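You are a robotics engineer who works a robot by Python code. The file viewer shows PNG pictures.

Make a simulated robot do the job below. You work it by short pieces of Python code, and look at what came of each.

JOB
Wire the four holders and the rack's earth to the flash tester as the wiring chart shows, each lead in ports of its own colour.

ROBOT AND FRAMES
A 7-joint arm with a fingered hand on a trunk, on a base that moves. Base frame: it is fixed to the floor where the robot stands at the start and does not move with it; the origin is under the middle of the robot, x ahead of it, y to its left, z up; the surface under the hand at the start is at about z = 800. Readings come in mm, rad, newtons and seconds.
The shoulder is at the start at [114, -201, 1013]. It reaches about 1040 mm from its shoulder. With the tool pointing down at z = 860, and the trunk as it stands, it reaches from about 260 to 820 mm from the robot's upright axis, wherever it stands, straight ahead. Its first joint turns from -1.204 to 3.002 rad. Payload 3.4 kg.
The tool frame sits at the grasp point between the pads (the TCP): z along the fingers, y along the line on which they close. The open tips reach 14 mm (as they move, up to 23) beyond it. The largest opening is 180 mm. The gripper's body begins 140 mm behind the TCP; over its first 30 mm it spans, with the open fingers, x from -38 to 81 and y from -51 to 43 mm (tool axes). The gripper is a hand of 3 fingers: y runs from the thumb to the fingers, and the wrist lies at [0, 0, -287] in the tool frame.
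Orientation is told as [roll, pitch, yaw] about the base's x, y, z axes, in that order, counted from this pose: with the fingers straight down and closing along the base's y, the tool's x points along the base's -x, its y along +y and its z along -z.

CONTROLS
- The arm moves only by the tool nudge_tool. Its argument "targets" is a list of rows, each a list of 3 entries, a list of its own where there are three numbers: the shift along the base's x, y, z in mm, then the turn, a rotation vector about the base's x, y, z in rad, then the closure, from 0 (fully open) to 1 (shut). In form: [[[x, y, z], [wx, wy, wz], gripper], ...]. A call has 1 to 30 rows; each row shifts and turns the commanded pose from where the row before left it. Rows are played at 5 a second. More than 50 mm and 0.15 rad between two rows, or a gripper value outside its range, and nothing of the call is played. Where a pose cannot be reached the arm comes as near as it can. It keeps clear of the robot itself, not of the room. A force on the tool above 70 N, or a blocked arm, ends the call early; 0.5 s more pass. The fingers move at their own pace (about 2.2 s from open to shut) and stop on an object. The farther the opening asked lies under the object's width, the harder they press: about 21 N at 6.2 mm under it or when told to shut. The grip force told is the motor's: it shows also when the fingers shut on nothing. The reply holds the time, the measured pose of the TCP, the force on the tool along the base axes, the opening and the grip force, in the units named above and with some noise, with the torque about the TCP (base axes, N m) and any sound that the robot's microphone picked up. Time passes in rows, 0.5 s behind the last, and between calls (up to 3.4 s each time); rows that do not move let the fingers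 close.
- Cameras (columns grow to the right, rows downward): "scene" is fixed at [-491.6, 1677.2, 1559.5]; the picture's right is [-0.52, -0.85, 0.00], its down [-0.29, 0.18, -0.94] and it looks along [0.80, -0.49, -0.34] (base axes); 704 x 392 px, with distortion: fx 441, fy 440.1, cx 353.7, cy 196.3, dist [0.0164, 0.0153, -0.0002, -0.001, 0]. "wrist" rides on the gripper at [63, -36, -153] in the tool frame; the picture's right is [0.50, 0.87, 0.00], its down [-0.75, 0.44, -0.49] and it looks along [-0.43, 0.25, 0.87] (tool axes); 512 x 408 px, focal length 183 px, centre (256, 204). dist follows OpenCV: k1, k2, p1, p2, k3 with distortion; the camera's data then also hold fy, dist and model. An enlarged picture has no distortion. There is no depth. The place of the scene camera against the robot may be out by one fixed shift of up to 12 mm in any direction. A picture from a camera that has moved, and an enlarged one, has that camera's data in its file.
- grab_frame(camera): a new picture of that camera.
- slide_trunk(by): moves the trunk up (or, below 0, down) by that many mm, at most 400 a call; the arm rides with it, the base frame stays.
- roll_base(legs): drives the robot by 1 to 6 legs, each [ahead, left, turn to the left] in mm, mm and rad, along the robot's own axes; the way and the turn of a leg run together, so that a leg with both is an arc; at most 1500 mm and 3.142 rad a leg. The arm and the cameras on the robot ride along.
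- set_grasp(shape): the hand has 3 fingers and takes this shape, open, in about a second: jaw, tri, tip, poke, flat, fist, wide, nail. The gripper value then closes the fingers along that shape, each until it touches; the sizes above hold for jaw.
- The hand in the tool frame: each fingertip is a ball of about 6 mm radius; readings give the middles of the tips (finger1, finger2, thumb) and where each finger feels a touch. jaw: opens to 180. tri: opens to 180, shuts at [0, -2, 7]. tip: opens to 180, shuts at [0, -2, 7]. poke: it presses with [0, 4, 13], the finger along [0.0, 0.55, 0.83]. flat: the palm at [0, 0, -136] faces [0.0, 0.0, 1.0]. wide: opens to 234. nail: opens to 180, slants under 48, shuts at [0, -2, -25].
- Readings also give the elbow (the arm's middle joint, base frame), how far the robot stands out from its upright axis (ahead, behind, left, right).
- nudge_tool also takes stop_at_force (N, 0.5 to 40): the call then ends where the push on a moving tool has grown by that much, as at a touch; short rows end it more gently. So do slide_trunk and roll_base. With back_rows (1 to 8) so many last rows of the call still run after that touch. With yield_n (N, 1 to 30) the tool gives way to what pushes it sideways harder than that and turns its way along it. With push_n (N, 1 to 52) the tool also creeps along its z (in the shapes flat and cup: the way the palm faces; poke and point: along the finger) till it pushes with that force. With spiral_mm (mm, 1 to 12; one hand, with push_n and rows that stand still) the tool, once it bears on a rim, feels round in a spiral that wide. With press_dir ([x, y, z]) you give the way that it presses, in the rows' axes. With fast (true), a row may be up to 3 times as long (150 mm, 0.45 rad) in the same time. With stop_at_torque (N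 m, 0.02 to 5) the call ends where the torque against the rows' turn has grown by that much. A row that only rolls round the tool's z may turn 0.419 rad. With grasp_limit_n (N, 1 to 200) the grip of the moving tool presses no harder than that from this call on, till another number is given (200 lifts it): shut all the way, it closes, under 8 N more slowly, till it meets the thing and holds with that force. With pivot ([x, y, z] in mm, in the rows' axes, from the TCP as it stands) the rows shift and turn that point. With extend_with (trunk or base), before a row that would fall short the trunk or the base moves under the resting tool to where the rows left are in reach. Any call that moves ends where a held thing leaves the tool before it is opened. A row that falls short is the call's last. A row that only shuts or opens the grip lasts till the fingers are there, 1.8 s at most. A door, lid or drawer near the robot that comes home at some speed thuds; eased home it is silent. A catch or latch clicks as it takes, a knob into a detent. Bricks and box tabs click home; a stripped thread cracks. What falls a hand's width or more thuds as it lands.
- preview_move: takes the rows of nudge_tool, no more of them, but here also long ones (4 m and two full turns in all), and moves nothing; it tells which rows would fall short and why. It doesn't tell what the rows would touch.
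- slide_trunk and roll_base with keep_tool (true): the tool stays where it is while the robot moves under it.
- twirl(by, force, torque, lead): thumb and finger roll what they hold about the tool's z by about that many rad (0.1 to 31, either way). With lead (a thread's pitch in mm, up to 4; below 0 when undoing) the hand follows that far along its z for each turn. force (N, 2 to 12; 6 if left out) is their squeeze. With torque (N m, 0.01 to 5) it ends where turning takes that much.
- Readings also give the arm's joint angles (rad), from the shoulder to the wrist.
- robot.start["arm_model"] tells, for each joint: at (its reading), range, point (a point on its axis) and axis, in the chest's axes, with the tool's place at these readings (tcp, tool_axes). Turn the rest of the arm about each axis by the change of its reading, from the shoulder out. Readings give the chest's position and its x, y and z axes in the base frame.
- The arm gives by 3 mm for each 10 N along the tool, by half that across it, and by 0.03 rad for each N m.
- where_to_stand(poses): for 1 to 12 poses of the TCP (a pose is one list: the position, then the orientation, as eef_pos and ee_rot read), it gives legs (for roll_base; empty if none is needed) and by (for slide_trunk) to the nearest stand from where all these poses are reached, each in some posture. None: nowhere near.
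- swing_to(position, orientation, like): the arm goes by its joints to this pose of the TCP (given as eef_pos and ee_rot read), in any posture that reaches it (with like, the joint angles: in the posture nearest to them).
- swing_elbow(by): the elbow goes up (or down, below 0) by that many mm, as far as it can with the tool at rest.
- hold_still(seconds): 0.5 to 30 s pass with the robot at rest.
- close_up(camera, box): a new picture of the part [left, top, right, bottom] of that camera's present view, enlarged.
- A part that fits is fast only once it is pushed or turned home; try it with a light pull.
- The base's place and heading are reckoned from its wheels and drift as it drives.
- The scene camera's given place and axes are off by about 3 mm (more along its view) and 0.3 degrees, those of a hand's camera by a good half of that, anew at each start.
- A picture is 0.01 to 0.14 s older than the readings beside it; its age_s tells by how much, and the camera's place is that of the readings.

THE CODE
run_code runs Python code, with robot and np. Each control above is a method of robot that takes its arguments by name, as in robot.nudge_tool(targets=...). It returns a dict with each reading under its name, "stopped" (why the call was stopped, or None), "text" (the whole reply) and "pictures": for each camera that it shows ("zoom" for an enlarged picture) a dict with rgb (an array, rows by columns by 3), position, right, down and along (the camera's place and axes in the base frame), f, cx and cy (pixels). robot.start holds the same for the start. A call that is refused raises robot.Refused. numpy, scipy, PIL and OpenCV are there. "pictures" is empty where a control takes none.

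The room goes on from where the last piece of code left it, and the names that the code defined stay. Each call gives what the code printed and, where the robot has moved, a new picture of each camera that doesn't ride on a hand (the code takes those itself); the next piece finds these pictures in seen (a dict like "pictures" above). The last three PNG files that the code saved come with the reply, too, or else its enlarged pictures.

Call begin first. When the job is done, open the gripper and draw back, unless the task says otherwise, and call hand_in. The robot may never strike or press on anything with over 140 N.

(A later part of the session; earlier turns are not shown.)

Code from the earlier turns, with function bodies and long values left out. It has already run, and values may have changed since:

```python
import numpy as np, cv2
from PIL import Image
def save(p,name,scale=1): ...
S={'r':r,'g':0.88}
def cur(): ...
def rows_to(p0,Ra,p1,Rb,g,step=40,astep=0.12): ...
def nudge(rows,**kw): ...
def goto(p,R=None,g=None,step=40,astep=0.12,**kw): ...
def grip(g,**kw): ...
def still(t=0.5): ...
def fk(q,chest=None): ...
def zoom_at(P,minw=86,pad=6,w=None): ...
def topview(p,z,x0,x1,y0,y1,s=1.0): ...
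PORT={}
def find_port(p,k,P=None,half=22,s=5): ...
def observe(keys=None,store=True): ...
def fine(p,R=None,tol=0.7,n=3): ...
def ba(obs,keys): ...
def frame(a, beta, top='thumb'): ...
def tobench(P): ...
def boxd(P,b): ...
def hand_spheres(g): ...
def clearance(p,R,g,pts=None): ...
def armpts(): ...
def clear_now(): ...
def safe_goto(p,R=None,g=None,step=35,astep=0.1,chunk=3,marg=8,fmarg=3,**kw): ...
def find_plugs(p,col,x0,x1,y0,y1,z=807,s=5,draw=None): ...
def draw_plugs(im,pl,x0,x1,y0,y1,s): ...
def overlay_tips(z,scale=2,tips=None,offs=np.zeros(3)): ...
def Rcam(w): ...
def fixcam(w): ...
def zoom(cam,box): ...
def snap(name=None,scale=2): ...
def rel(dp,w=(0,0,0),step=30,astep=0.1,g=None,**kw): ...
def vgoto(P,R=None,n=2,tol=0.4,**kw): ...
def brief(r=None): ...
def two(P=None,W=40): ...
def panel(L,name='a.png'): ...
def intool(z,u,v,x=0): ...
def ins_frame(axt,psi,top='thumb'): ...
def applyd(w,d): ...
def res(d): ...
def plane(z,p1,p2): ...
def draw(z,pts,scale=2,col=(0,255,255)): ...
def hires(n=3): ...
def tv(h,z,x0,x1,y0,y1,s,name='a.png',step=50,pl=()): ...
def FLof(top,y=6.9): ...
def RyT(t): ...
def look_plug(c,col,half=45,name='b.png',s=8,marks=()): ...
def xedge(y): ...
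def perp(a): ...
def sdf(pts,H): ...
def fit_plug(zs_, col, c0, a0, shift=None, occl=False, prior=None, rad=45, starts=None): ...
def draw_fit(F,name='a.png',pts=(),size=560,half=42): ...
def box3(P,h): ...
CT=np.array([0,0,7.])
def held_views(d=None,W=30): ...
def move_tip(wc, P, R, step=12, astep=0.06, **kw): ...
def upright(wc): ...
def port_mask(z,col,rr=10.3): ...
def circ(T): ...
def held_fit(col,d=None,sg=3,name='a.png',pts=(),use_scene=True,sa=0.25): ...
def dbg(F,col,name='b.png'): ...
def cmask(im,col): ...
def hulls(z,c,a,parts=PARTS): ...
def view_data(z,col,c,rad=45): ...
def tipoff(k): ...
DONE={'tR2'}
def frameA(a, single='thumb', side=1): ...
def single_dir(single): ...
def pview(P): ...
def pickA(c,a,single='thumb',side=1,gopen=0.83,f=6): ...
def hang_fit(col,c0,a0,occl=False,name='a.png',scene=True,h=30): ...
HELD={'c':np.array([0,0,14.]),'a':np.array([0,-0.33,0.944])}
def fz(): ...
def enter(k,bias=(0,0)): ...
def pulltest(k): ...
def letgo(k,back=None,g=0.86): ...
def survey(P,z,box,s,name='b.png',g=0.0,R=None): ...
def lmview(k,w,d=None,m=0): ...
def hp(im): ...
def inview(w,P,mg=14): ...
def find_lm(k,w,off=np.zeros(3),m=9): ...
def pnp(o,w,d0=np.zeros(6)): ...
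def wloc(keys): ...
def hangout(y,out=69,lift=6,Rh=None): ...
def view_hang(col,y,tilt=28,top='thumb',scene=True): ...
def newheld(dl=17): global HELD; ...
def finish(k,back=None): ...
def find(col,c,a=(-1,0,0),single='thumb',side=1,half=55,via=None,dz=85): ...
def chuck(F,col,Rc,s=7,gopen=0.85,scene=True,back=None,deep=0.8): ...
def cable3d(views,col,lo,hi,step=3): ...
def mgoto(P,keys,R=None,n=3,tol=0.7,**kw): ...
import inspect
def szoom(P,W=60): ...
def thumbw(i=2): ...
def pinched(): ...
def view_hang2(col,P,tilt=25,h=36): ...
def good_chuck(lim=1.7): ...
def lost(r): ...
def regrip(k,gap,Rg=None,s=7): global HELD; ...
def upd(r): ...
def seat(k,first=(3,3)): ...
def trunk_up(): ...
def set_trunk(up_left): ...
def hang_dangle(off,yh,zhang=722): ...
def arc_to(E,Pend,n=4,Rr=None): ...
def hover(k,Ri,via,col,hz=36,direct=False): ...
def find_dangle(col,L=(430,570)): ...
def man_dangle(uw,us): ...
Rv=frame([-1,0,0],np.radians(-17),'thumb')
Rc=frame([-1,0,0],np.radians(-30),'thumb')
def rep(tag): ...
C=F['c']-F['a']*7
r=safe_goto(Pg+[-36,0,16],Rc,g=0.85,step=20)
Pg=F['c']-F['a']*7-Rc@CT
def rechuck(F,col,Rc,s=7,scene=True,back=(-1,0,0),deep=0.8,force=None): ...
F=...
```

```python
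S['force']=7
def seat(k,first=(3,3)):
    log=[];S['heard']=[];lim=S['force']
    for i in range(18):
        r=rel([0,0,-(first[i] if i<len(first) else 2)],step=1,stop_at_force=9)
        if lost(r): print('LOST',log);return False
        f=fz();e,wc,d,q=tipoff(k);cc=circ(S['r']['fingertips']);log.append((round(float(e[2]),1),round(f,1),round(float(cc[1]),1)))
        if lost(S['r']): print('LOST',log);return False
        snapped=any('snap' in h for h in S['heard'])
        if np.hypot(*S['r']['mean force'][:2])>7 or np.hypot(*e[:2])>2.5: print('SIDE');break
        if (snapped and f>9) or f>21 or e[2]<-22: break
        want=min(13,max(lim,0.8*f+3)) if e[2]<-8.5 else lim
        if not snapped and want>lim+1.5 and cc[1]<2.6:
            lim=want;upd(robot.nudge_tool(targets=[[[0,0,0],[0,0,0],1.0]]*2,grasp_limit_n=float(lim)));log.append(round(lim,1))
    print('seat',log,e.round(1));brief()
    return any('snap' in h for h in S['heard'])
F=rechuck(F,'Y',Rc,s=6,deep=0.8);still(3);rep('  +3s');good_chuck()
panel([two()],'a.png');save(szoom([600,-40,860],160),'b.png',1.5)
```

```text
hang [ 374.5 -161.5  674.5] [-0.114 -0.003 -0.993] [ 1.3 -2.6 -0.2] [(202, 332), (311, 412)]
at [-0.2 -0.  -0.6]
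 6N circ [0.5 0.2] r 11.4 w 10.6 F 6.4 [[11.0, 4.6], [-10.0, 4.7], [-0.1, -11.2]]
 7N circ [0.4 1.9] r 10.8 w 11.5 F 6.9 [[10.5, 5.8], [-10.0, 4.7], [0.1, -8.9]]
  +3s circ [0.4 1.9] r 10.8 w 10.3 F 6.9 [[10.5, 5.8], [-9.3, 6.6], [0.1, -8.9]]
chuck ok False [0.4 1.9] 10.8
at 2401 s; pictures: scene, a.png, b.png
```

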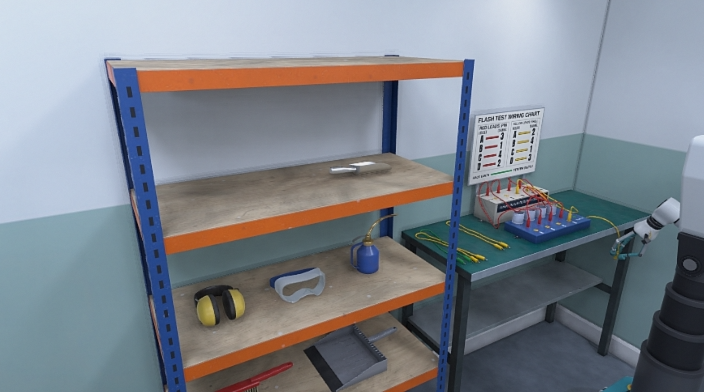

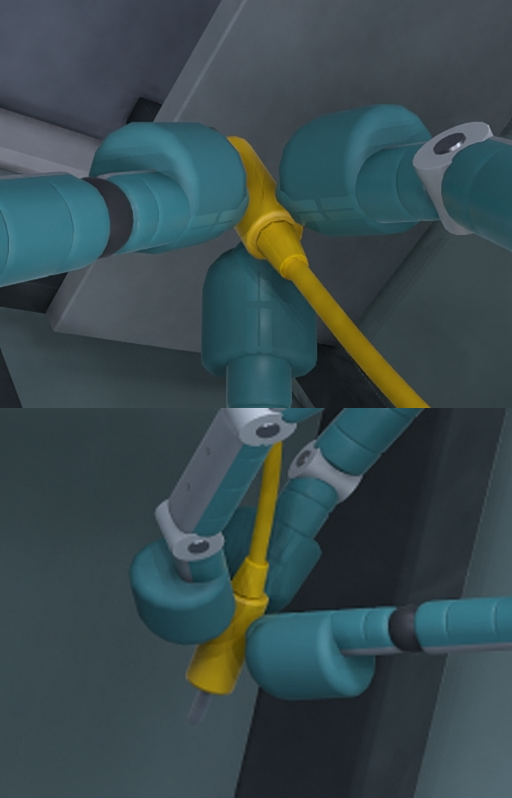

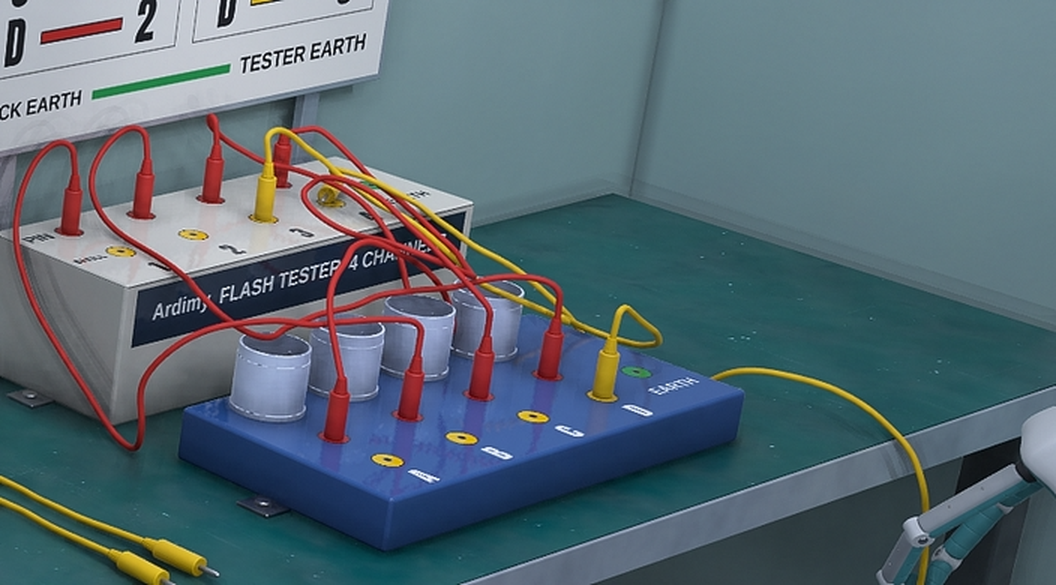

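```python
newheld(15);Ri=ins_frame(HELD['a'],0.0)
r=rel([-16,0,30],step=8,stop_at_force=3);r=rel([-6,0,80],step=12,stop_at_force=3)
for P_ in [[352,-165,870],[420,-170,1050],[540,-110,1250]]:
    r=safe_goto(P_,Ri,step=16)
    if r is None: break
if r is not None:
    set_trunk(60)
    r=safe_goto([670,-45,1385],Ri,step=14)
rep('now');still(0.5)
save(szoom([700,0,930],90),'b.png',1.5)
save(zoom_at(box3(np.array([730,10,920.]),70)),'a.png',2)
```

```text
now circ [-0.3  1.4] r 10.3 w 10.2 F 6.8 [[8.9, 6.1], [-9.3, 6.6], [0.1, -8.9]]
at 2436 s; pictures: scene, b.png, a.png
```

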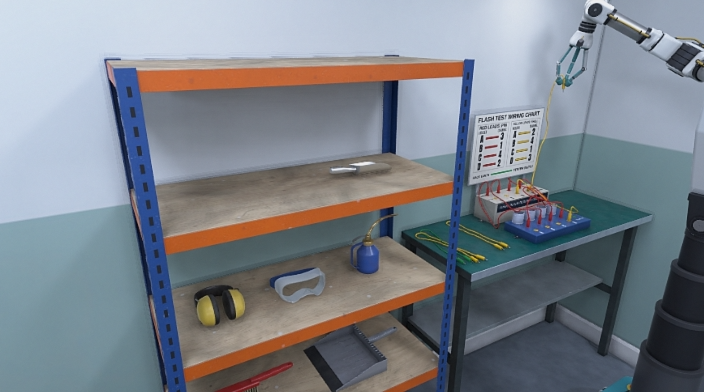

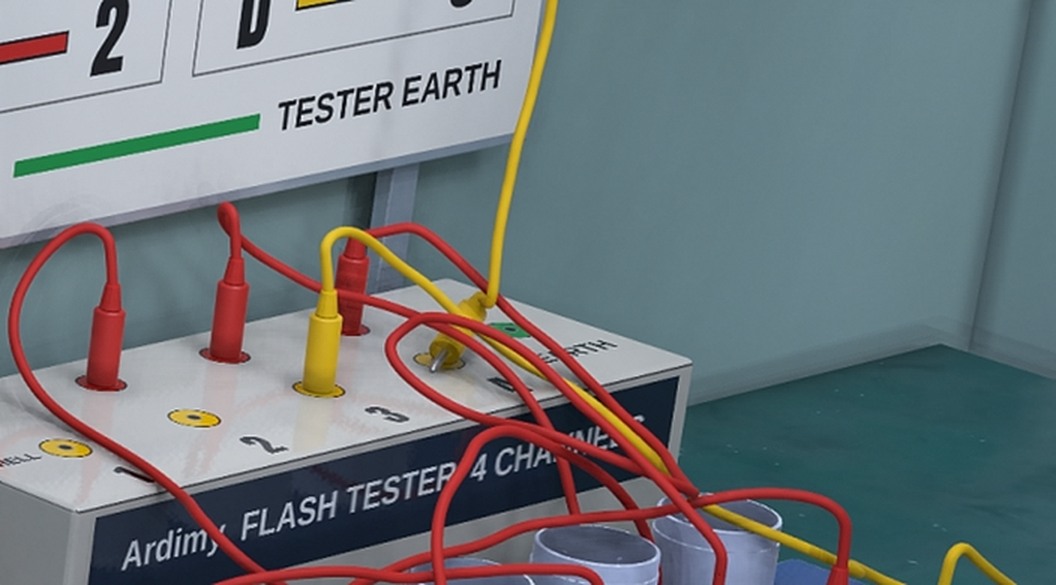

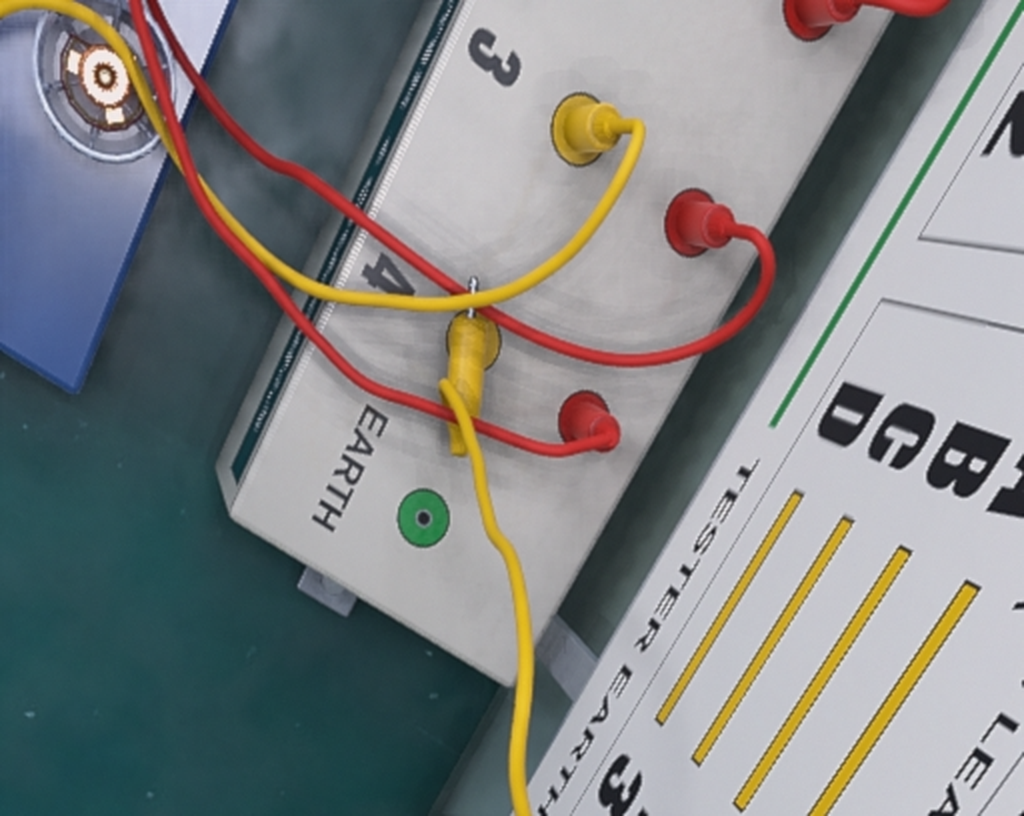

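```python
r=safe_goto([672,50,1390],Ri,step=10)
r=rel([0,0,40],step=4,stop_at_force=1.5);still(0.5);brief()
a1=szoom([720,20,950],70)['rgb']
r=rel([0,0,40],step=4,stop_at_force=1.5);still(0.5);brief()
a2=szoom([720,20,950],70)['rgb']
Image.fromarray(np.vstack([a1,a2]).astype(np.uint8)).save('b.png')
save(zoom_at(box3(np.array([730,10,920.]),70)),'a.png',1.5)
```

```text
time: 2442.4 | eef_pos: [671.0, 52.5, 1430.6] | ee_rot: [0.259, -0.001, -1.572] | force: [0.4, -0.8, 0.4] | mean force: [0.32, 0.07, -0.5] | torque: [0.02, 0.02, 0.0] | width: 10.1 | grip_force: 6.8 | fingertips: [[8.9, 6.1, 7.0], [-9.3, 6.6, 7.3], [0.1, -8.9, 5.8]] | touch: [[5.6, 4.0, 6.2], [-5.0, 5.9, 5.9], [0.0, -4.8, 8.1]]
time: 2446.1 | eef_pos: [671.2, 52.8, 1469.0] | ee_rot: [0.259, -0.001, -1.572] | force: [0.3, -0.2, 0.1] | mean force: [0.47, 0.15, -0.32] | torque: [0.02, 0.02, 0.01] | width: 10.1 | grip_force: 7.7 | fingertips: [[8.9, 6.1, 7.0], [-9.3, 6.6, 7.3], [0.1, -8.9, 5.8]] | touch: [[6.2, 5.5, 6.0], [-5.2, 4.7, 6.0], [-0.2, -5.1, 8.0]]
at 2447 s; pictures: scene, b.png, a.png
```

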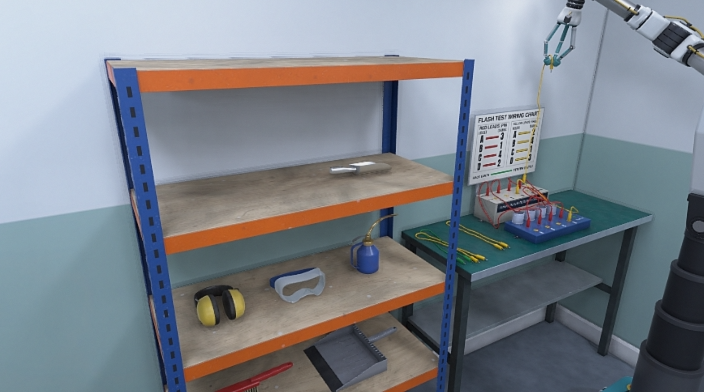

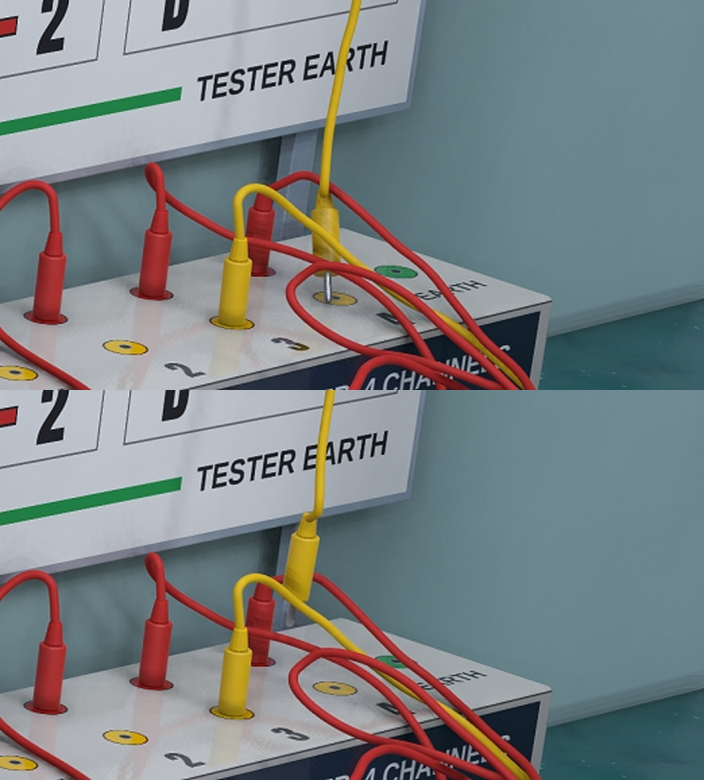

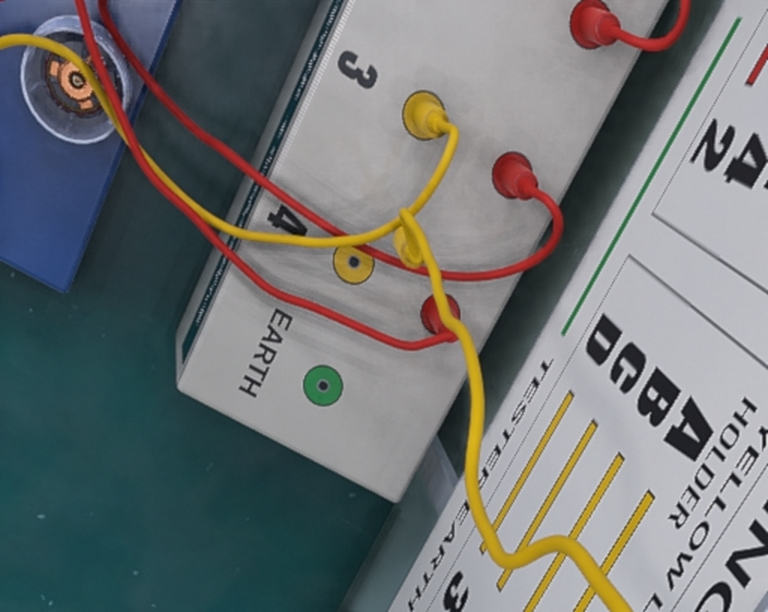

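```python
for P_,st in [([670,50,1510],10),([570,-150,1505],9),([470,-180,1390],9)]:
    r=safe_goto(P_,Ri,step=st,chunk=8)
    if r is None: break
still(1.5);rep('now');off=find_dangle('Y')
```

```text
now circ [-0.3  1.4] r 10.3 w 10.7 F 7.0 [[8.9, 6.1], [-9.3, 6.6], [0.1, -8.9]]
dangle [ 529. -156.  889.] [  60.   23. -503.] 440
at 2463 s; pictures: scene, a.png
```

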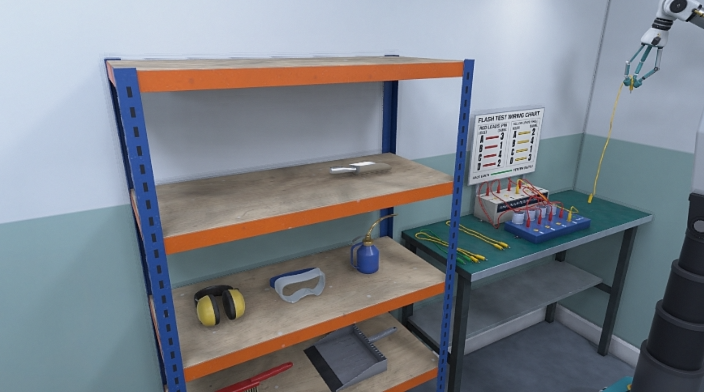

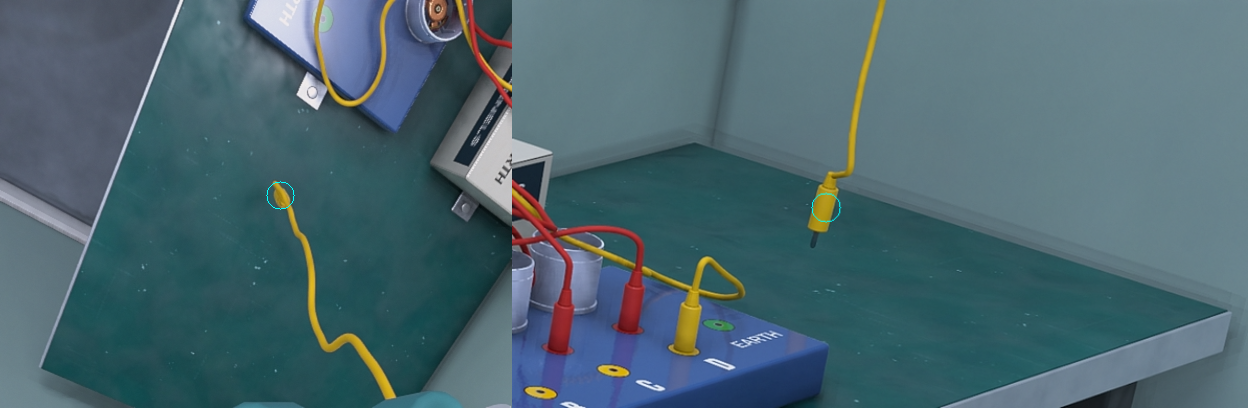

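```python
yh=-170
r=hang_dangle(off+[-6,0,0],yh,zhang=718)
if r is not None: r=arc_to([xedge(yh),yh,801],[720,24,985])
if r is not None:
    F=hover('tY4',Ri,[],'Y',hz=58);print(S['o'].keys());rep('now')
```

```text
tgt [ 320. -193. 1349.]
radii 428.0 417.0
time: 2503.8 | eef_pos: [717.7, 22.9, 1004.0] | ee_rot: [0.265, -0.001, -1.57] | force: [0.1, -0.4, -0.7] | mean force: [0.11, -0.1, -0.22] | torque: [0.03, 0.03, 0.0] | width: 11.9 | grip_force: 6.6 | fingertips: [[9.0, 5.0, 6.7], [-9.2, 4.9, 6.0], [0.1, -8.9, 5.8]] | touch: [[4.3, 3.8, 5.8], [-5.9, 3.9, 5.8], [0.3, -4.7, 6.7]]
{'finger': (61.3, 'chart'), 'palm': (74.7, 'chart'), 'wrist': (88.0, 'chart'), 'camera': (138.7, 'chart'), 'forearm': (99.8, 'chart'), 'upperarm': (254.3, 'rwall')}
[ 1.280e-01 -2.599e+00  1.610e-01  1.000e-03  1.000e-03  1.000e-03] (2, 0.16)
held c [ 0.79 -1.61 13.74] a [ 0.017 -0.33   0.944] tip [  1.28 -11.18  41.11] circ [-0.1  1. ] world a [-0.075  0.018 -0.997] sh [ 0.41 -0.44 -0.12] [(176, 513), (181, 334)]
tip-port [-2.7 -0.5 58.4]
dict_keys(['tY2', 'tL3'])
now circ [-0.1  1. ] r 9.9 w 11.9 F 6.6 [[9.0, 5.0], [-9.2, 4.9], [0.1, -8.9]]
at 2504 s; pictures: scene, a.png, b.png
```

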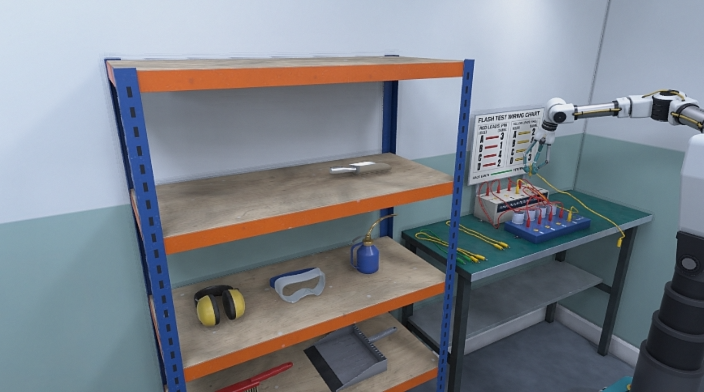

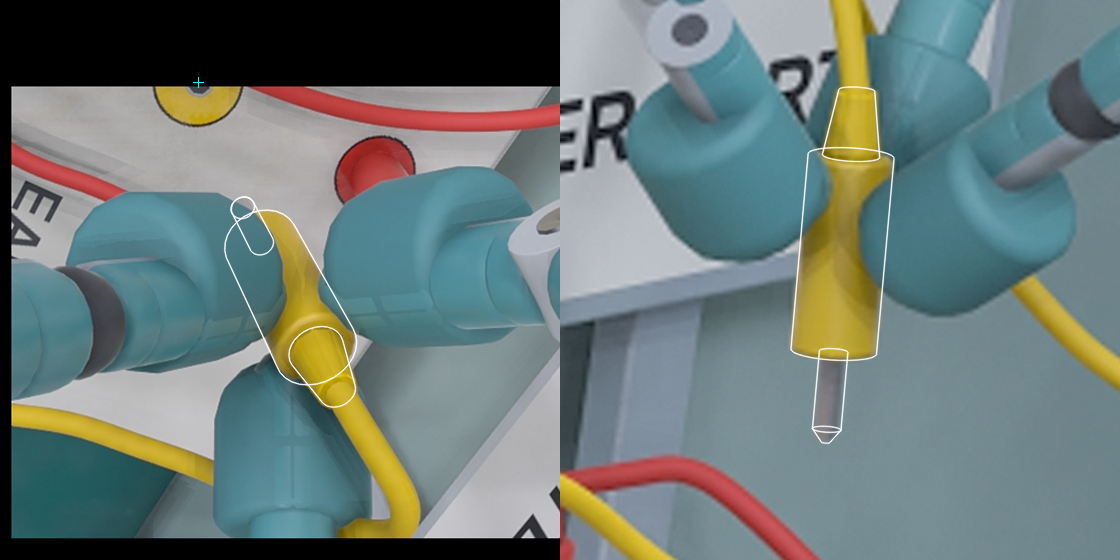

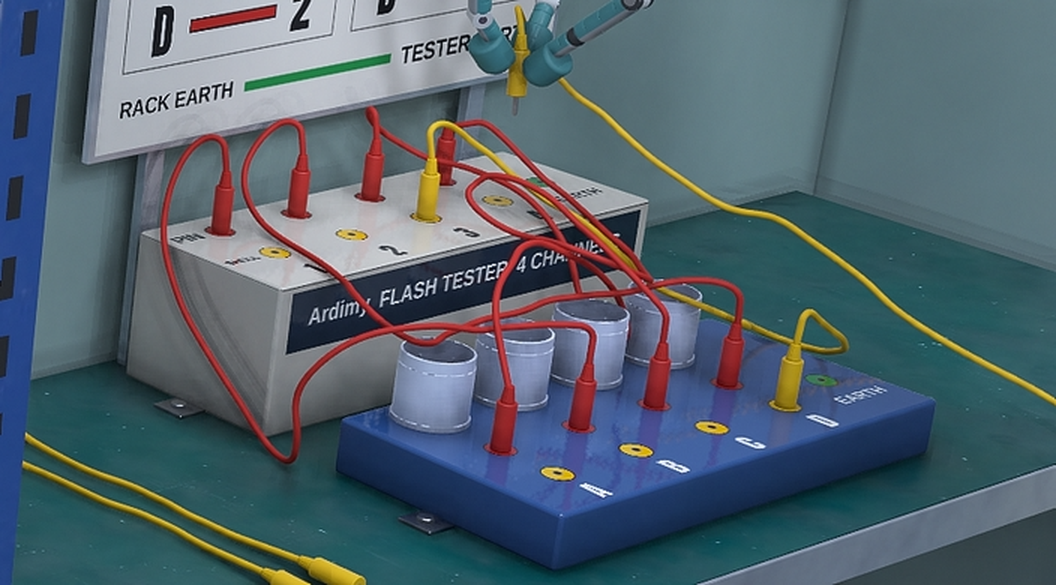

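```python
def predescend(k,h0=48):
    e,wc,d,q=tipoff(k)
    move_tip(wc,PORT[k]+[0,0,h0],upright(wc),stop_at_force=3);still(0.5)
    e,wc,d,q=tipoff(k)
    rel(-e+[0,0,12],step=5,stop_at_force=2);still(0.5)
k='tY4';predescend(k)
ok=finish(k);print(clear_now())
```

```text
hover [0.38 0.12 3.47] (2, 0.1) tilt 0.4
STOP: stopped in row 10: the force on the tool changed by as much as was ask
enter [-0.14  0.31 -5.6 ] (2, 0.19) f 0.44
NOTE: heard: snap
seat [(-5.9, 3.7, 1.6), (-9.2, 4.5, 1.5), (-9.7, 5.9, 1.5), (-10.4, 7.2, 1.5), 8.7, (-11.6, 9.4, 1.6), 10.5, (-12.9, 10.6, 3.3), (-13.5, 12.1, 2.4), 12.7, (-17.9, 9.5, 2.8)] [ -0.    0.6 -17.9]
time: 2530.3 | eef_pos: [716.6, 23.9, 928.2] | ee_rot: [0.345, -0.02, -1.562] | force: [-1.8, -0.3, 9.2] | mean force: [-1.08, -0.97, 9.47] | torque: [-0.02, -0.04, -0.02] | width: 12.8 | grip_force: 12.8 | fingertips: [[8.8, 5.6, 6.2], [-9.9, 4.8, 6.0], [-0.6, -6.8, 4.0]] | touch: [[5.4, 5.0, 5.8], [-5.9, 5.4, 5.7], [0.9, -2.5, 6.2]]
pull [6.7, 2.6, -0.4, -2.9] [ -0.3  -0.3 -16.1]
holds True
{'finger': (102.9, 'tester'), 'palm': (138.6, 'chart'), 'wrist': (160.5, 'chart'), 'camera': (202.0, 'chart'), 'forearm': (172.3, 'chart'), 'upperarm': (204.1, 'rwall')}
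at 2544 s; pictures: scene, a.png, b.png
```

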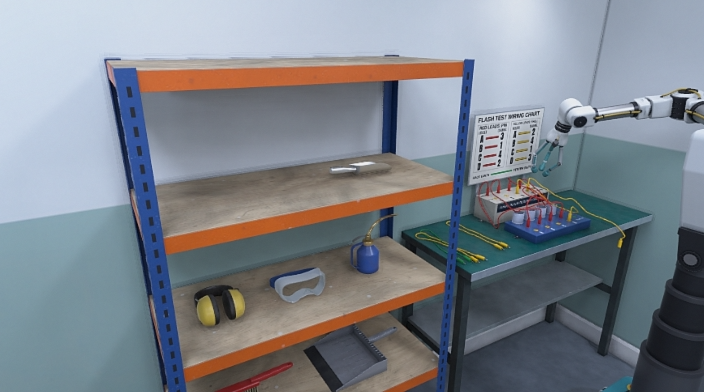

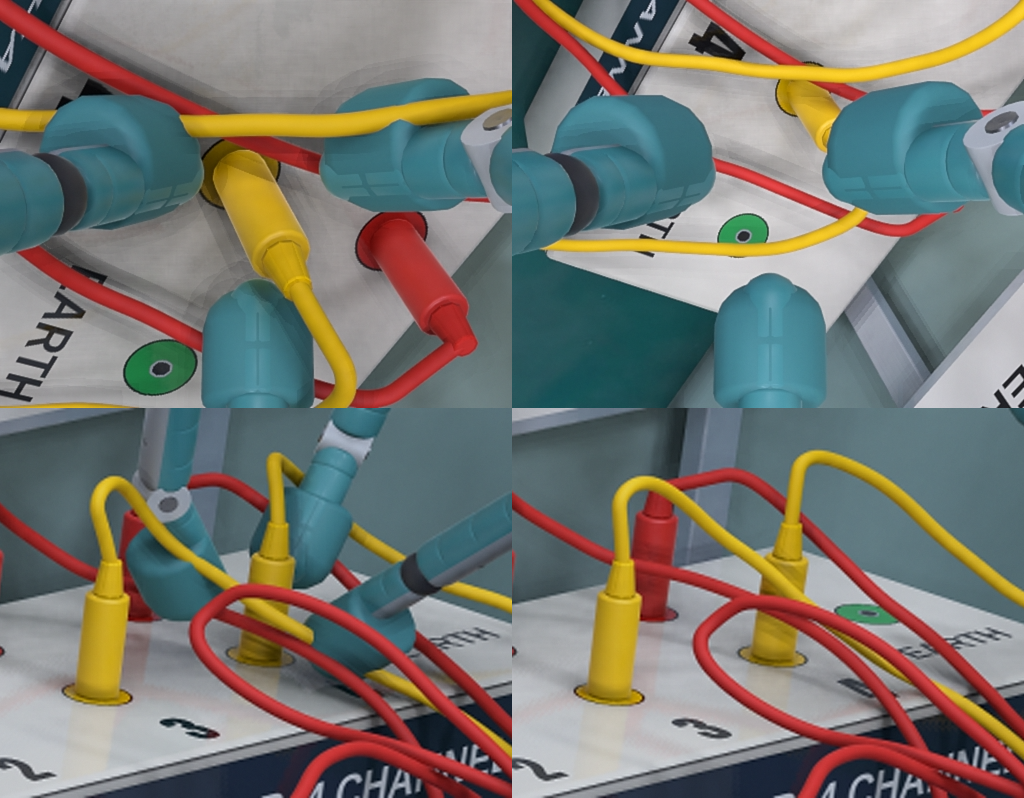

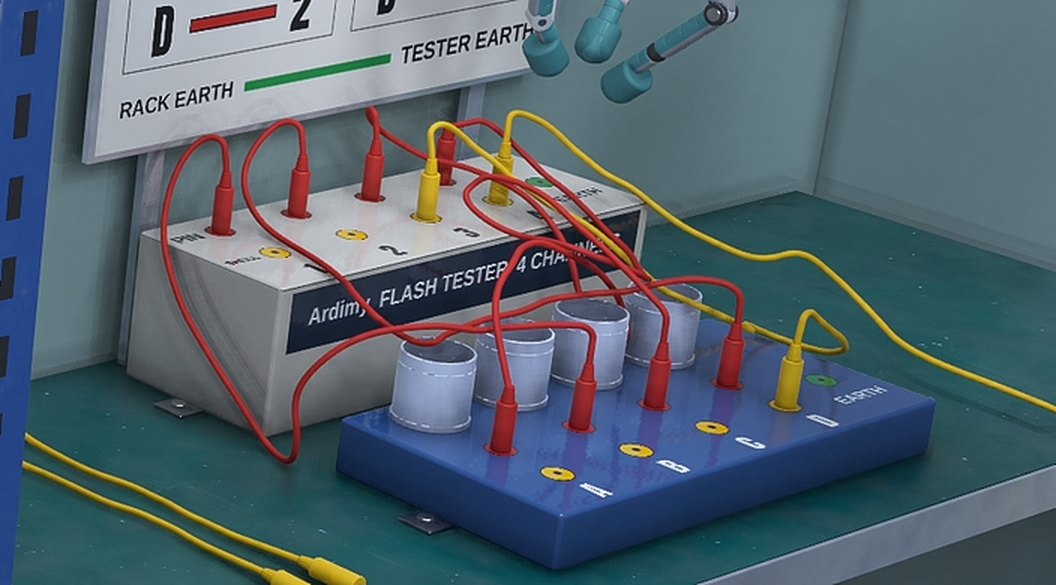

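```python
Rv=frame([-1,0,0],np.radians(-17),'thumb')
for P_ in [[520,-100,1050],[400,-170,950],[335,-175,850]]:
    r=safe_goto(P_,Rv,g=0.6)
    if r is None: break
if r is not None:
    F=view_hang2('Y',[388,-175,722])
save(szoom([420,-170,780],90),'b.png',1.5)
```

```text
{'finger': (30.3, 'table'), 'palm': (136.2, 'table'), 'wrist': (211.2, 'rwall'), 'camera': (174.8, 'table'), 'forearm': (53.2, 'rwall'), 'upperarm': (60.2, 'rwall')} [1.417, 1.709, -2.243, 2.309, 0.456, -0.712, 1.121]
hang [ 379.3 -173.5  727.5] [ 0.009 -0.001 -1.   ] [ 0.6 -2.6 -0.1] [(190, 291), (319, 413)]
at 2556 s; pictures: scene, a.png, b.png
```

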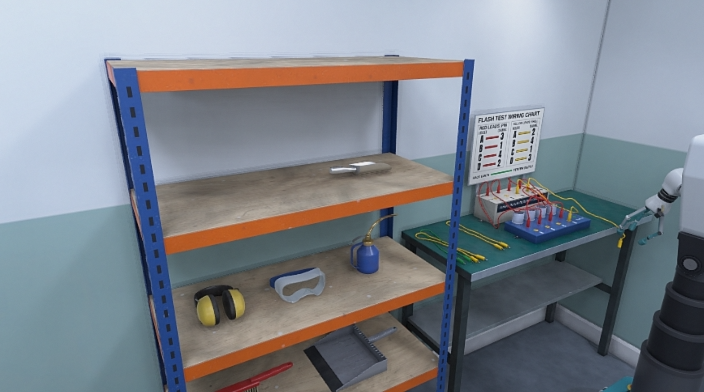

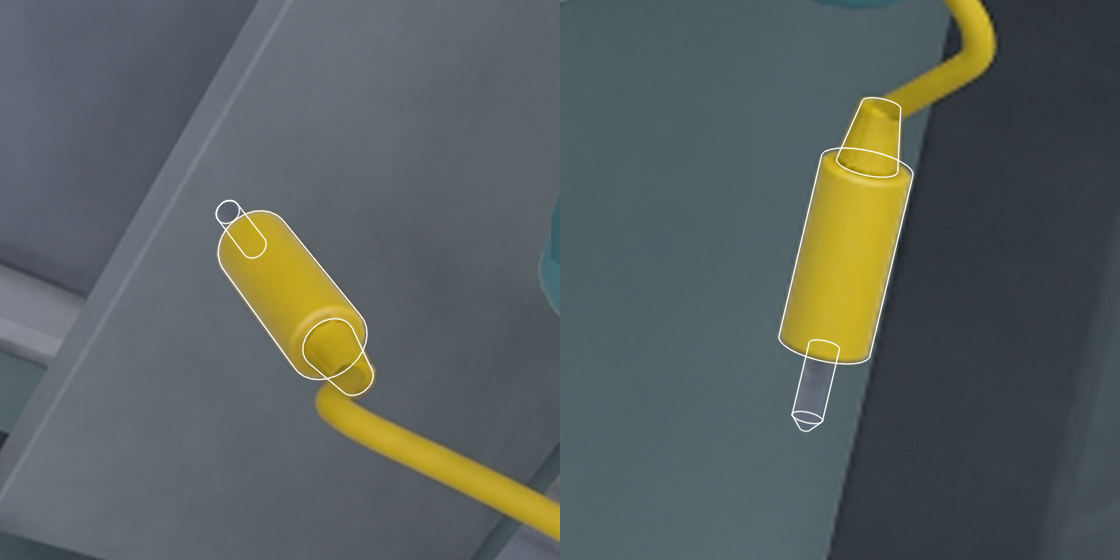

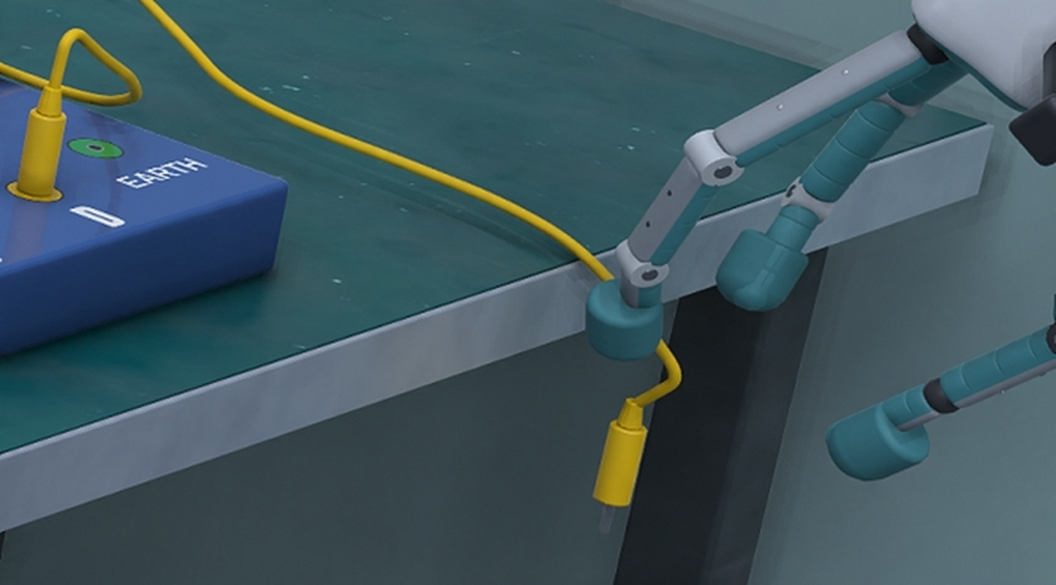

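```python
def good_chuck(lim=2.1):
    r=S['r'];cc=circ(r['fingertips']);rad=np.linalg.norm(np.array(r['fingertips'])[0,:2]-cc)
    ok=abs(cc[0])<1.6 and -2.6<cc[1]<lim and 9.2<rad<12.5 and r['width']>6;print('chuck ok',ok,cc.round(1),round(rad,1));return ok
src=inspect.getsource(seat).replace('min(13,','min(10.5,');exec(src)
Rc=frame([-1,0,0],np.radians(-32),'thumb')
F=chuck(F,'Y',Rc,s=6,deep=0.8,gopen=0.8);still(1.0);ok=good_chuck()
if ok:
    newheld(16);Ri=ins_frame(HELD['a'],0.0)
    r=rel([-14,0,2],step=6,stop_at_force=3);r=rel([-8,0,45],step=10,stop_at_force=3)
    F=hover('rYB',Ri,[[358,-170,868],[440,-130,1050],[520,20,1220],[510,190,1200],[465,170,1020]],'Y');rep('now')
```

```text
plan {'finger': (7.0, 'table'), 'palm': (85.6, 'table'), 'wrist': (182.3, 'table'), 'camera': (128.8, 'table')}
hang [ 380.7 -172.4  728. ] [ 0.003  0.004 -1.   ] [ 2.5 -1.9 -0.1] [(245, 339), (116, 168)]
hang [ 378.5 -172.4  728.1] [ 0.01  -0.002 -1.   ] [ 0.4 -2.6 -0.1] [(215, 353), (292, 409)]
at [-0.4  0.2  0.3]
 6N circ [-0.8  3.7] r 10.6 w 8.0 F 6.3 [[9.7, 5.1], [-11.1, 6.4], [-0.8, -6.9]]
 7N circ [-1.4  3.2] r 10.2 w 9.9 F 7.4 [[8.5, 5.6], [-11.1, 6.4], [0.0, -6.9]]
chuck ok False [-1.4  3.2] 10.2
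hang [ 379.4 -171.8  726.6] [ 0.014  0.004 -1.   ] [ 1.4 -3.8 -0.2] [(211, 352), (296, 407)]
at [-0.9  0.4 -0.3]
 6N circ [-0.   2.8] r 10.3 w 9.9 F 6.0 [[10.0, 5.1], [-9.5, 6.7], [0.2, -7.4]]
 7N circ [0.4 1.1] r 10.0 w 9.1 F 7.2 [[9.6, 5.0], [-8.8, 5.1], [-0.4, -8.9]]
chuck ok True [0.4 1.1] 10.0
chuck ok True [0.8 1.5] 10.2
time: 2611.7 | eef_pos: [496.0, 165.9, 917.8] | ee_rot: [0.284, 0.007, -1.568] | force: [0.4, 0.1, -0.4] | mean force: [-0.11, -0.24, 0.09] | torque: [-0.04, 0.0, 0.0] | width: 7.8 | grip_force: 6.9 | fingertips: [[9.7, 5.4, 7.5], [-9.0, 4.9, 6.2], [-0.6, -8.6, 6.9]] | touch: [[6.0, 3.5, 5.5], [-5.4, 3.7, 7.1], [0.2, -3.7, 7.9]]
{'finger': (69.7, 'holders'), 'palm': (173.8, 'holders'), 'wrist': (272.6, 'holders'), 'camera': (201.4, 'rack'), 'forearm': (208.9, 'rwall'), 'upperarm': (215.9, 'rwall')}
[ 9.010e-01 -3.441e+00 -8.170e-01 -0.000e+00  1.000e-03 -0.000e+00] (6, 0.25)
held c [ 0.63  0.86 12.01] a [-0.044 -0.195  0.98 ] tip [-0.65 -4.8  40.42] circ [0.4 1.4] world a [ 0.086 -0.037 -0.996] sh [ 0.25 -0.45 -0.12] [(173, 518), (163, 421)]
tip-port [ 2.7 -1.2 39.1]
now circ [0.4 1.4] r 10.1 w 7.8 F 6.9 [[9.7, 5.4], [-9.0, 4.9], [-0.6, -8.6]]
at 2612 s; pictures: scene, c.png, a.png, b.png
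```

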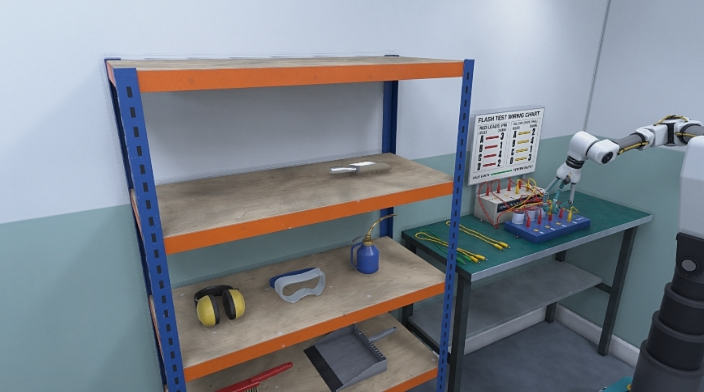

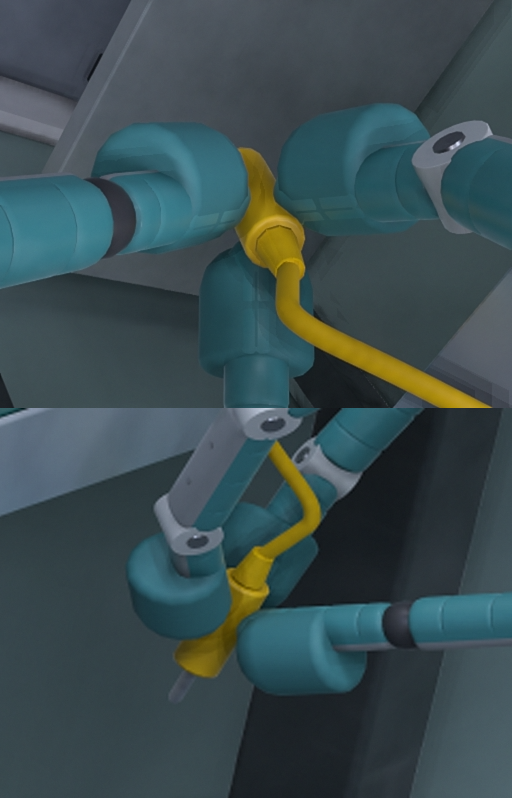

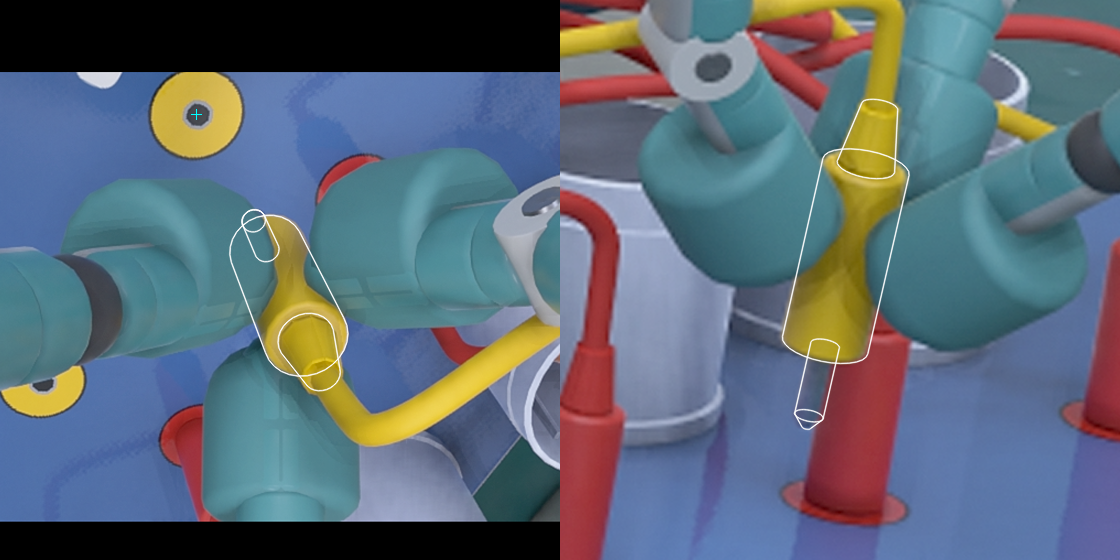

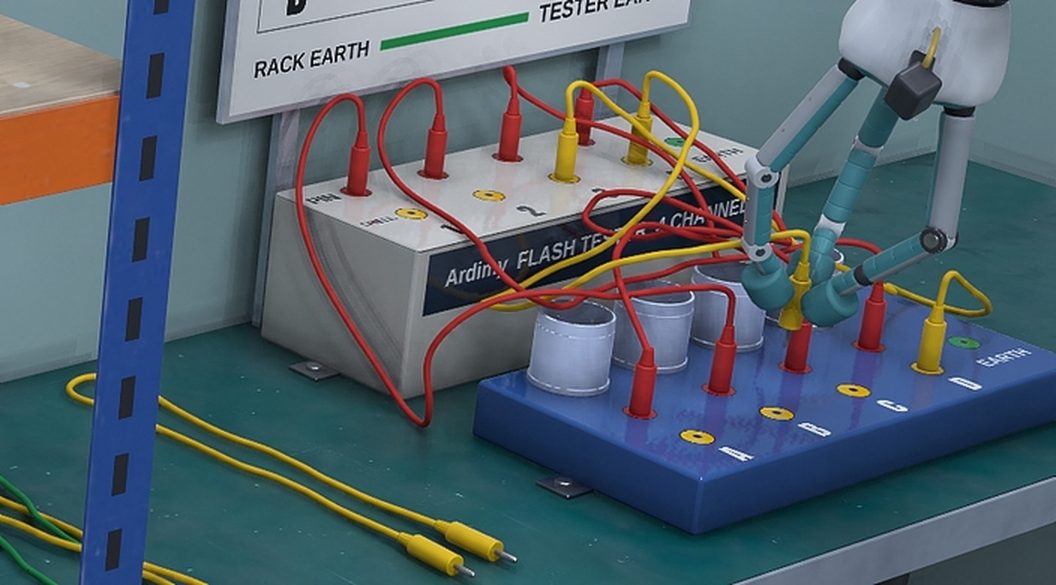

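```python
import inspect
ok=finish('rYB');print(ok,DONE)
```

```text
hover [-0.25 -0.2   2.49] (7, 0.28) tilt 5.4
STOP: stopped in row 10: the force on the tool changed by as much as was ask
enter [-0.14 -0.59 -5.7 ] (7, 0.34) f 1.0
NOTE: heard: snap
seat [(-7.8, 2.4, 3.2), (-9.5, 4.7, 3.2), (-10.3, 6.2, 3.2), (-11.4, 8.2, 2.3), 9.6, (-12.5, 10.1, 2.5), (-15.6, 10.0, 3.9)] [  0.    0.  -15.6]
time: 2630.2 | eef_pos: [497.7, 164.9, 863.7] | ee_rot: [0.201, 0.044, -1.57] | force: [-0.7, -0.8, 8.8] | mean force: [-1.6, -0.59, 10.04] | torque: [0.01, -0.05, 0.01] | width: 8.9 | grip_force: 9.5 | fingertips: [[9.4, 5.9, 6.9], [-9.0, 5.7, 7.0], [-0.1, -5.5, 5.9]] | touch: [[6.1, 4.9, 6.8], [-5.3, 5.3, 7.2], [0.5, -2.7, 7.0]] | heard: snap
pull [5.1, 3.1, 1.2, -3.6] [ -0.7   0.3 -14. ]
holds True
True {'tR1', 'rRC', 'rRD', 'rYB', 'rRB', 'tR3', 'rYD', 'tY3', 'tR2', 'rRA', 'tY4', 'tR4'}
at 2645 s; pictures: scene, a.png, b.png
```

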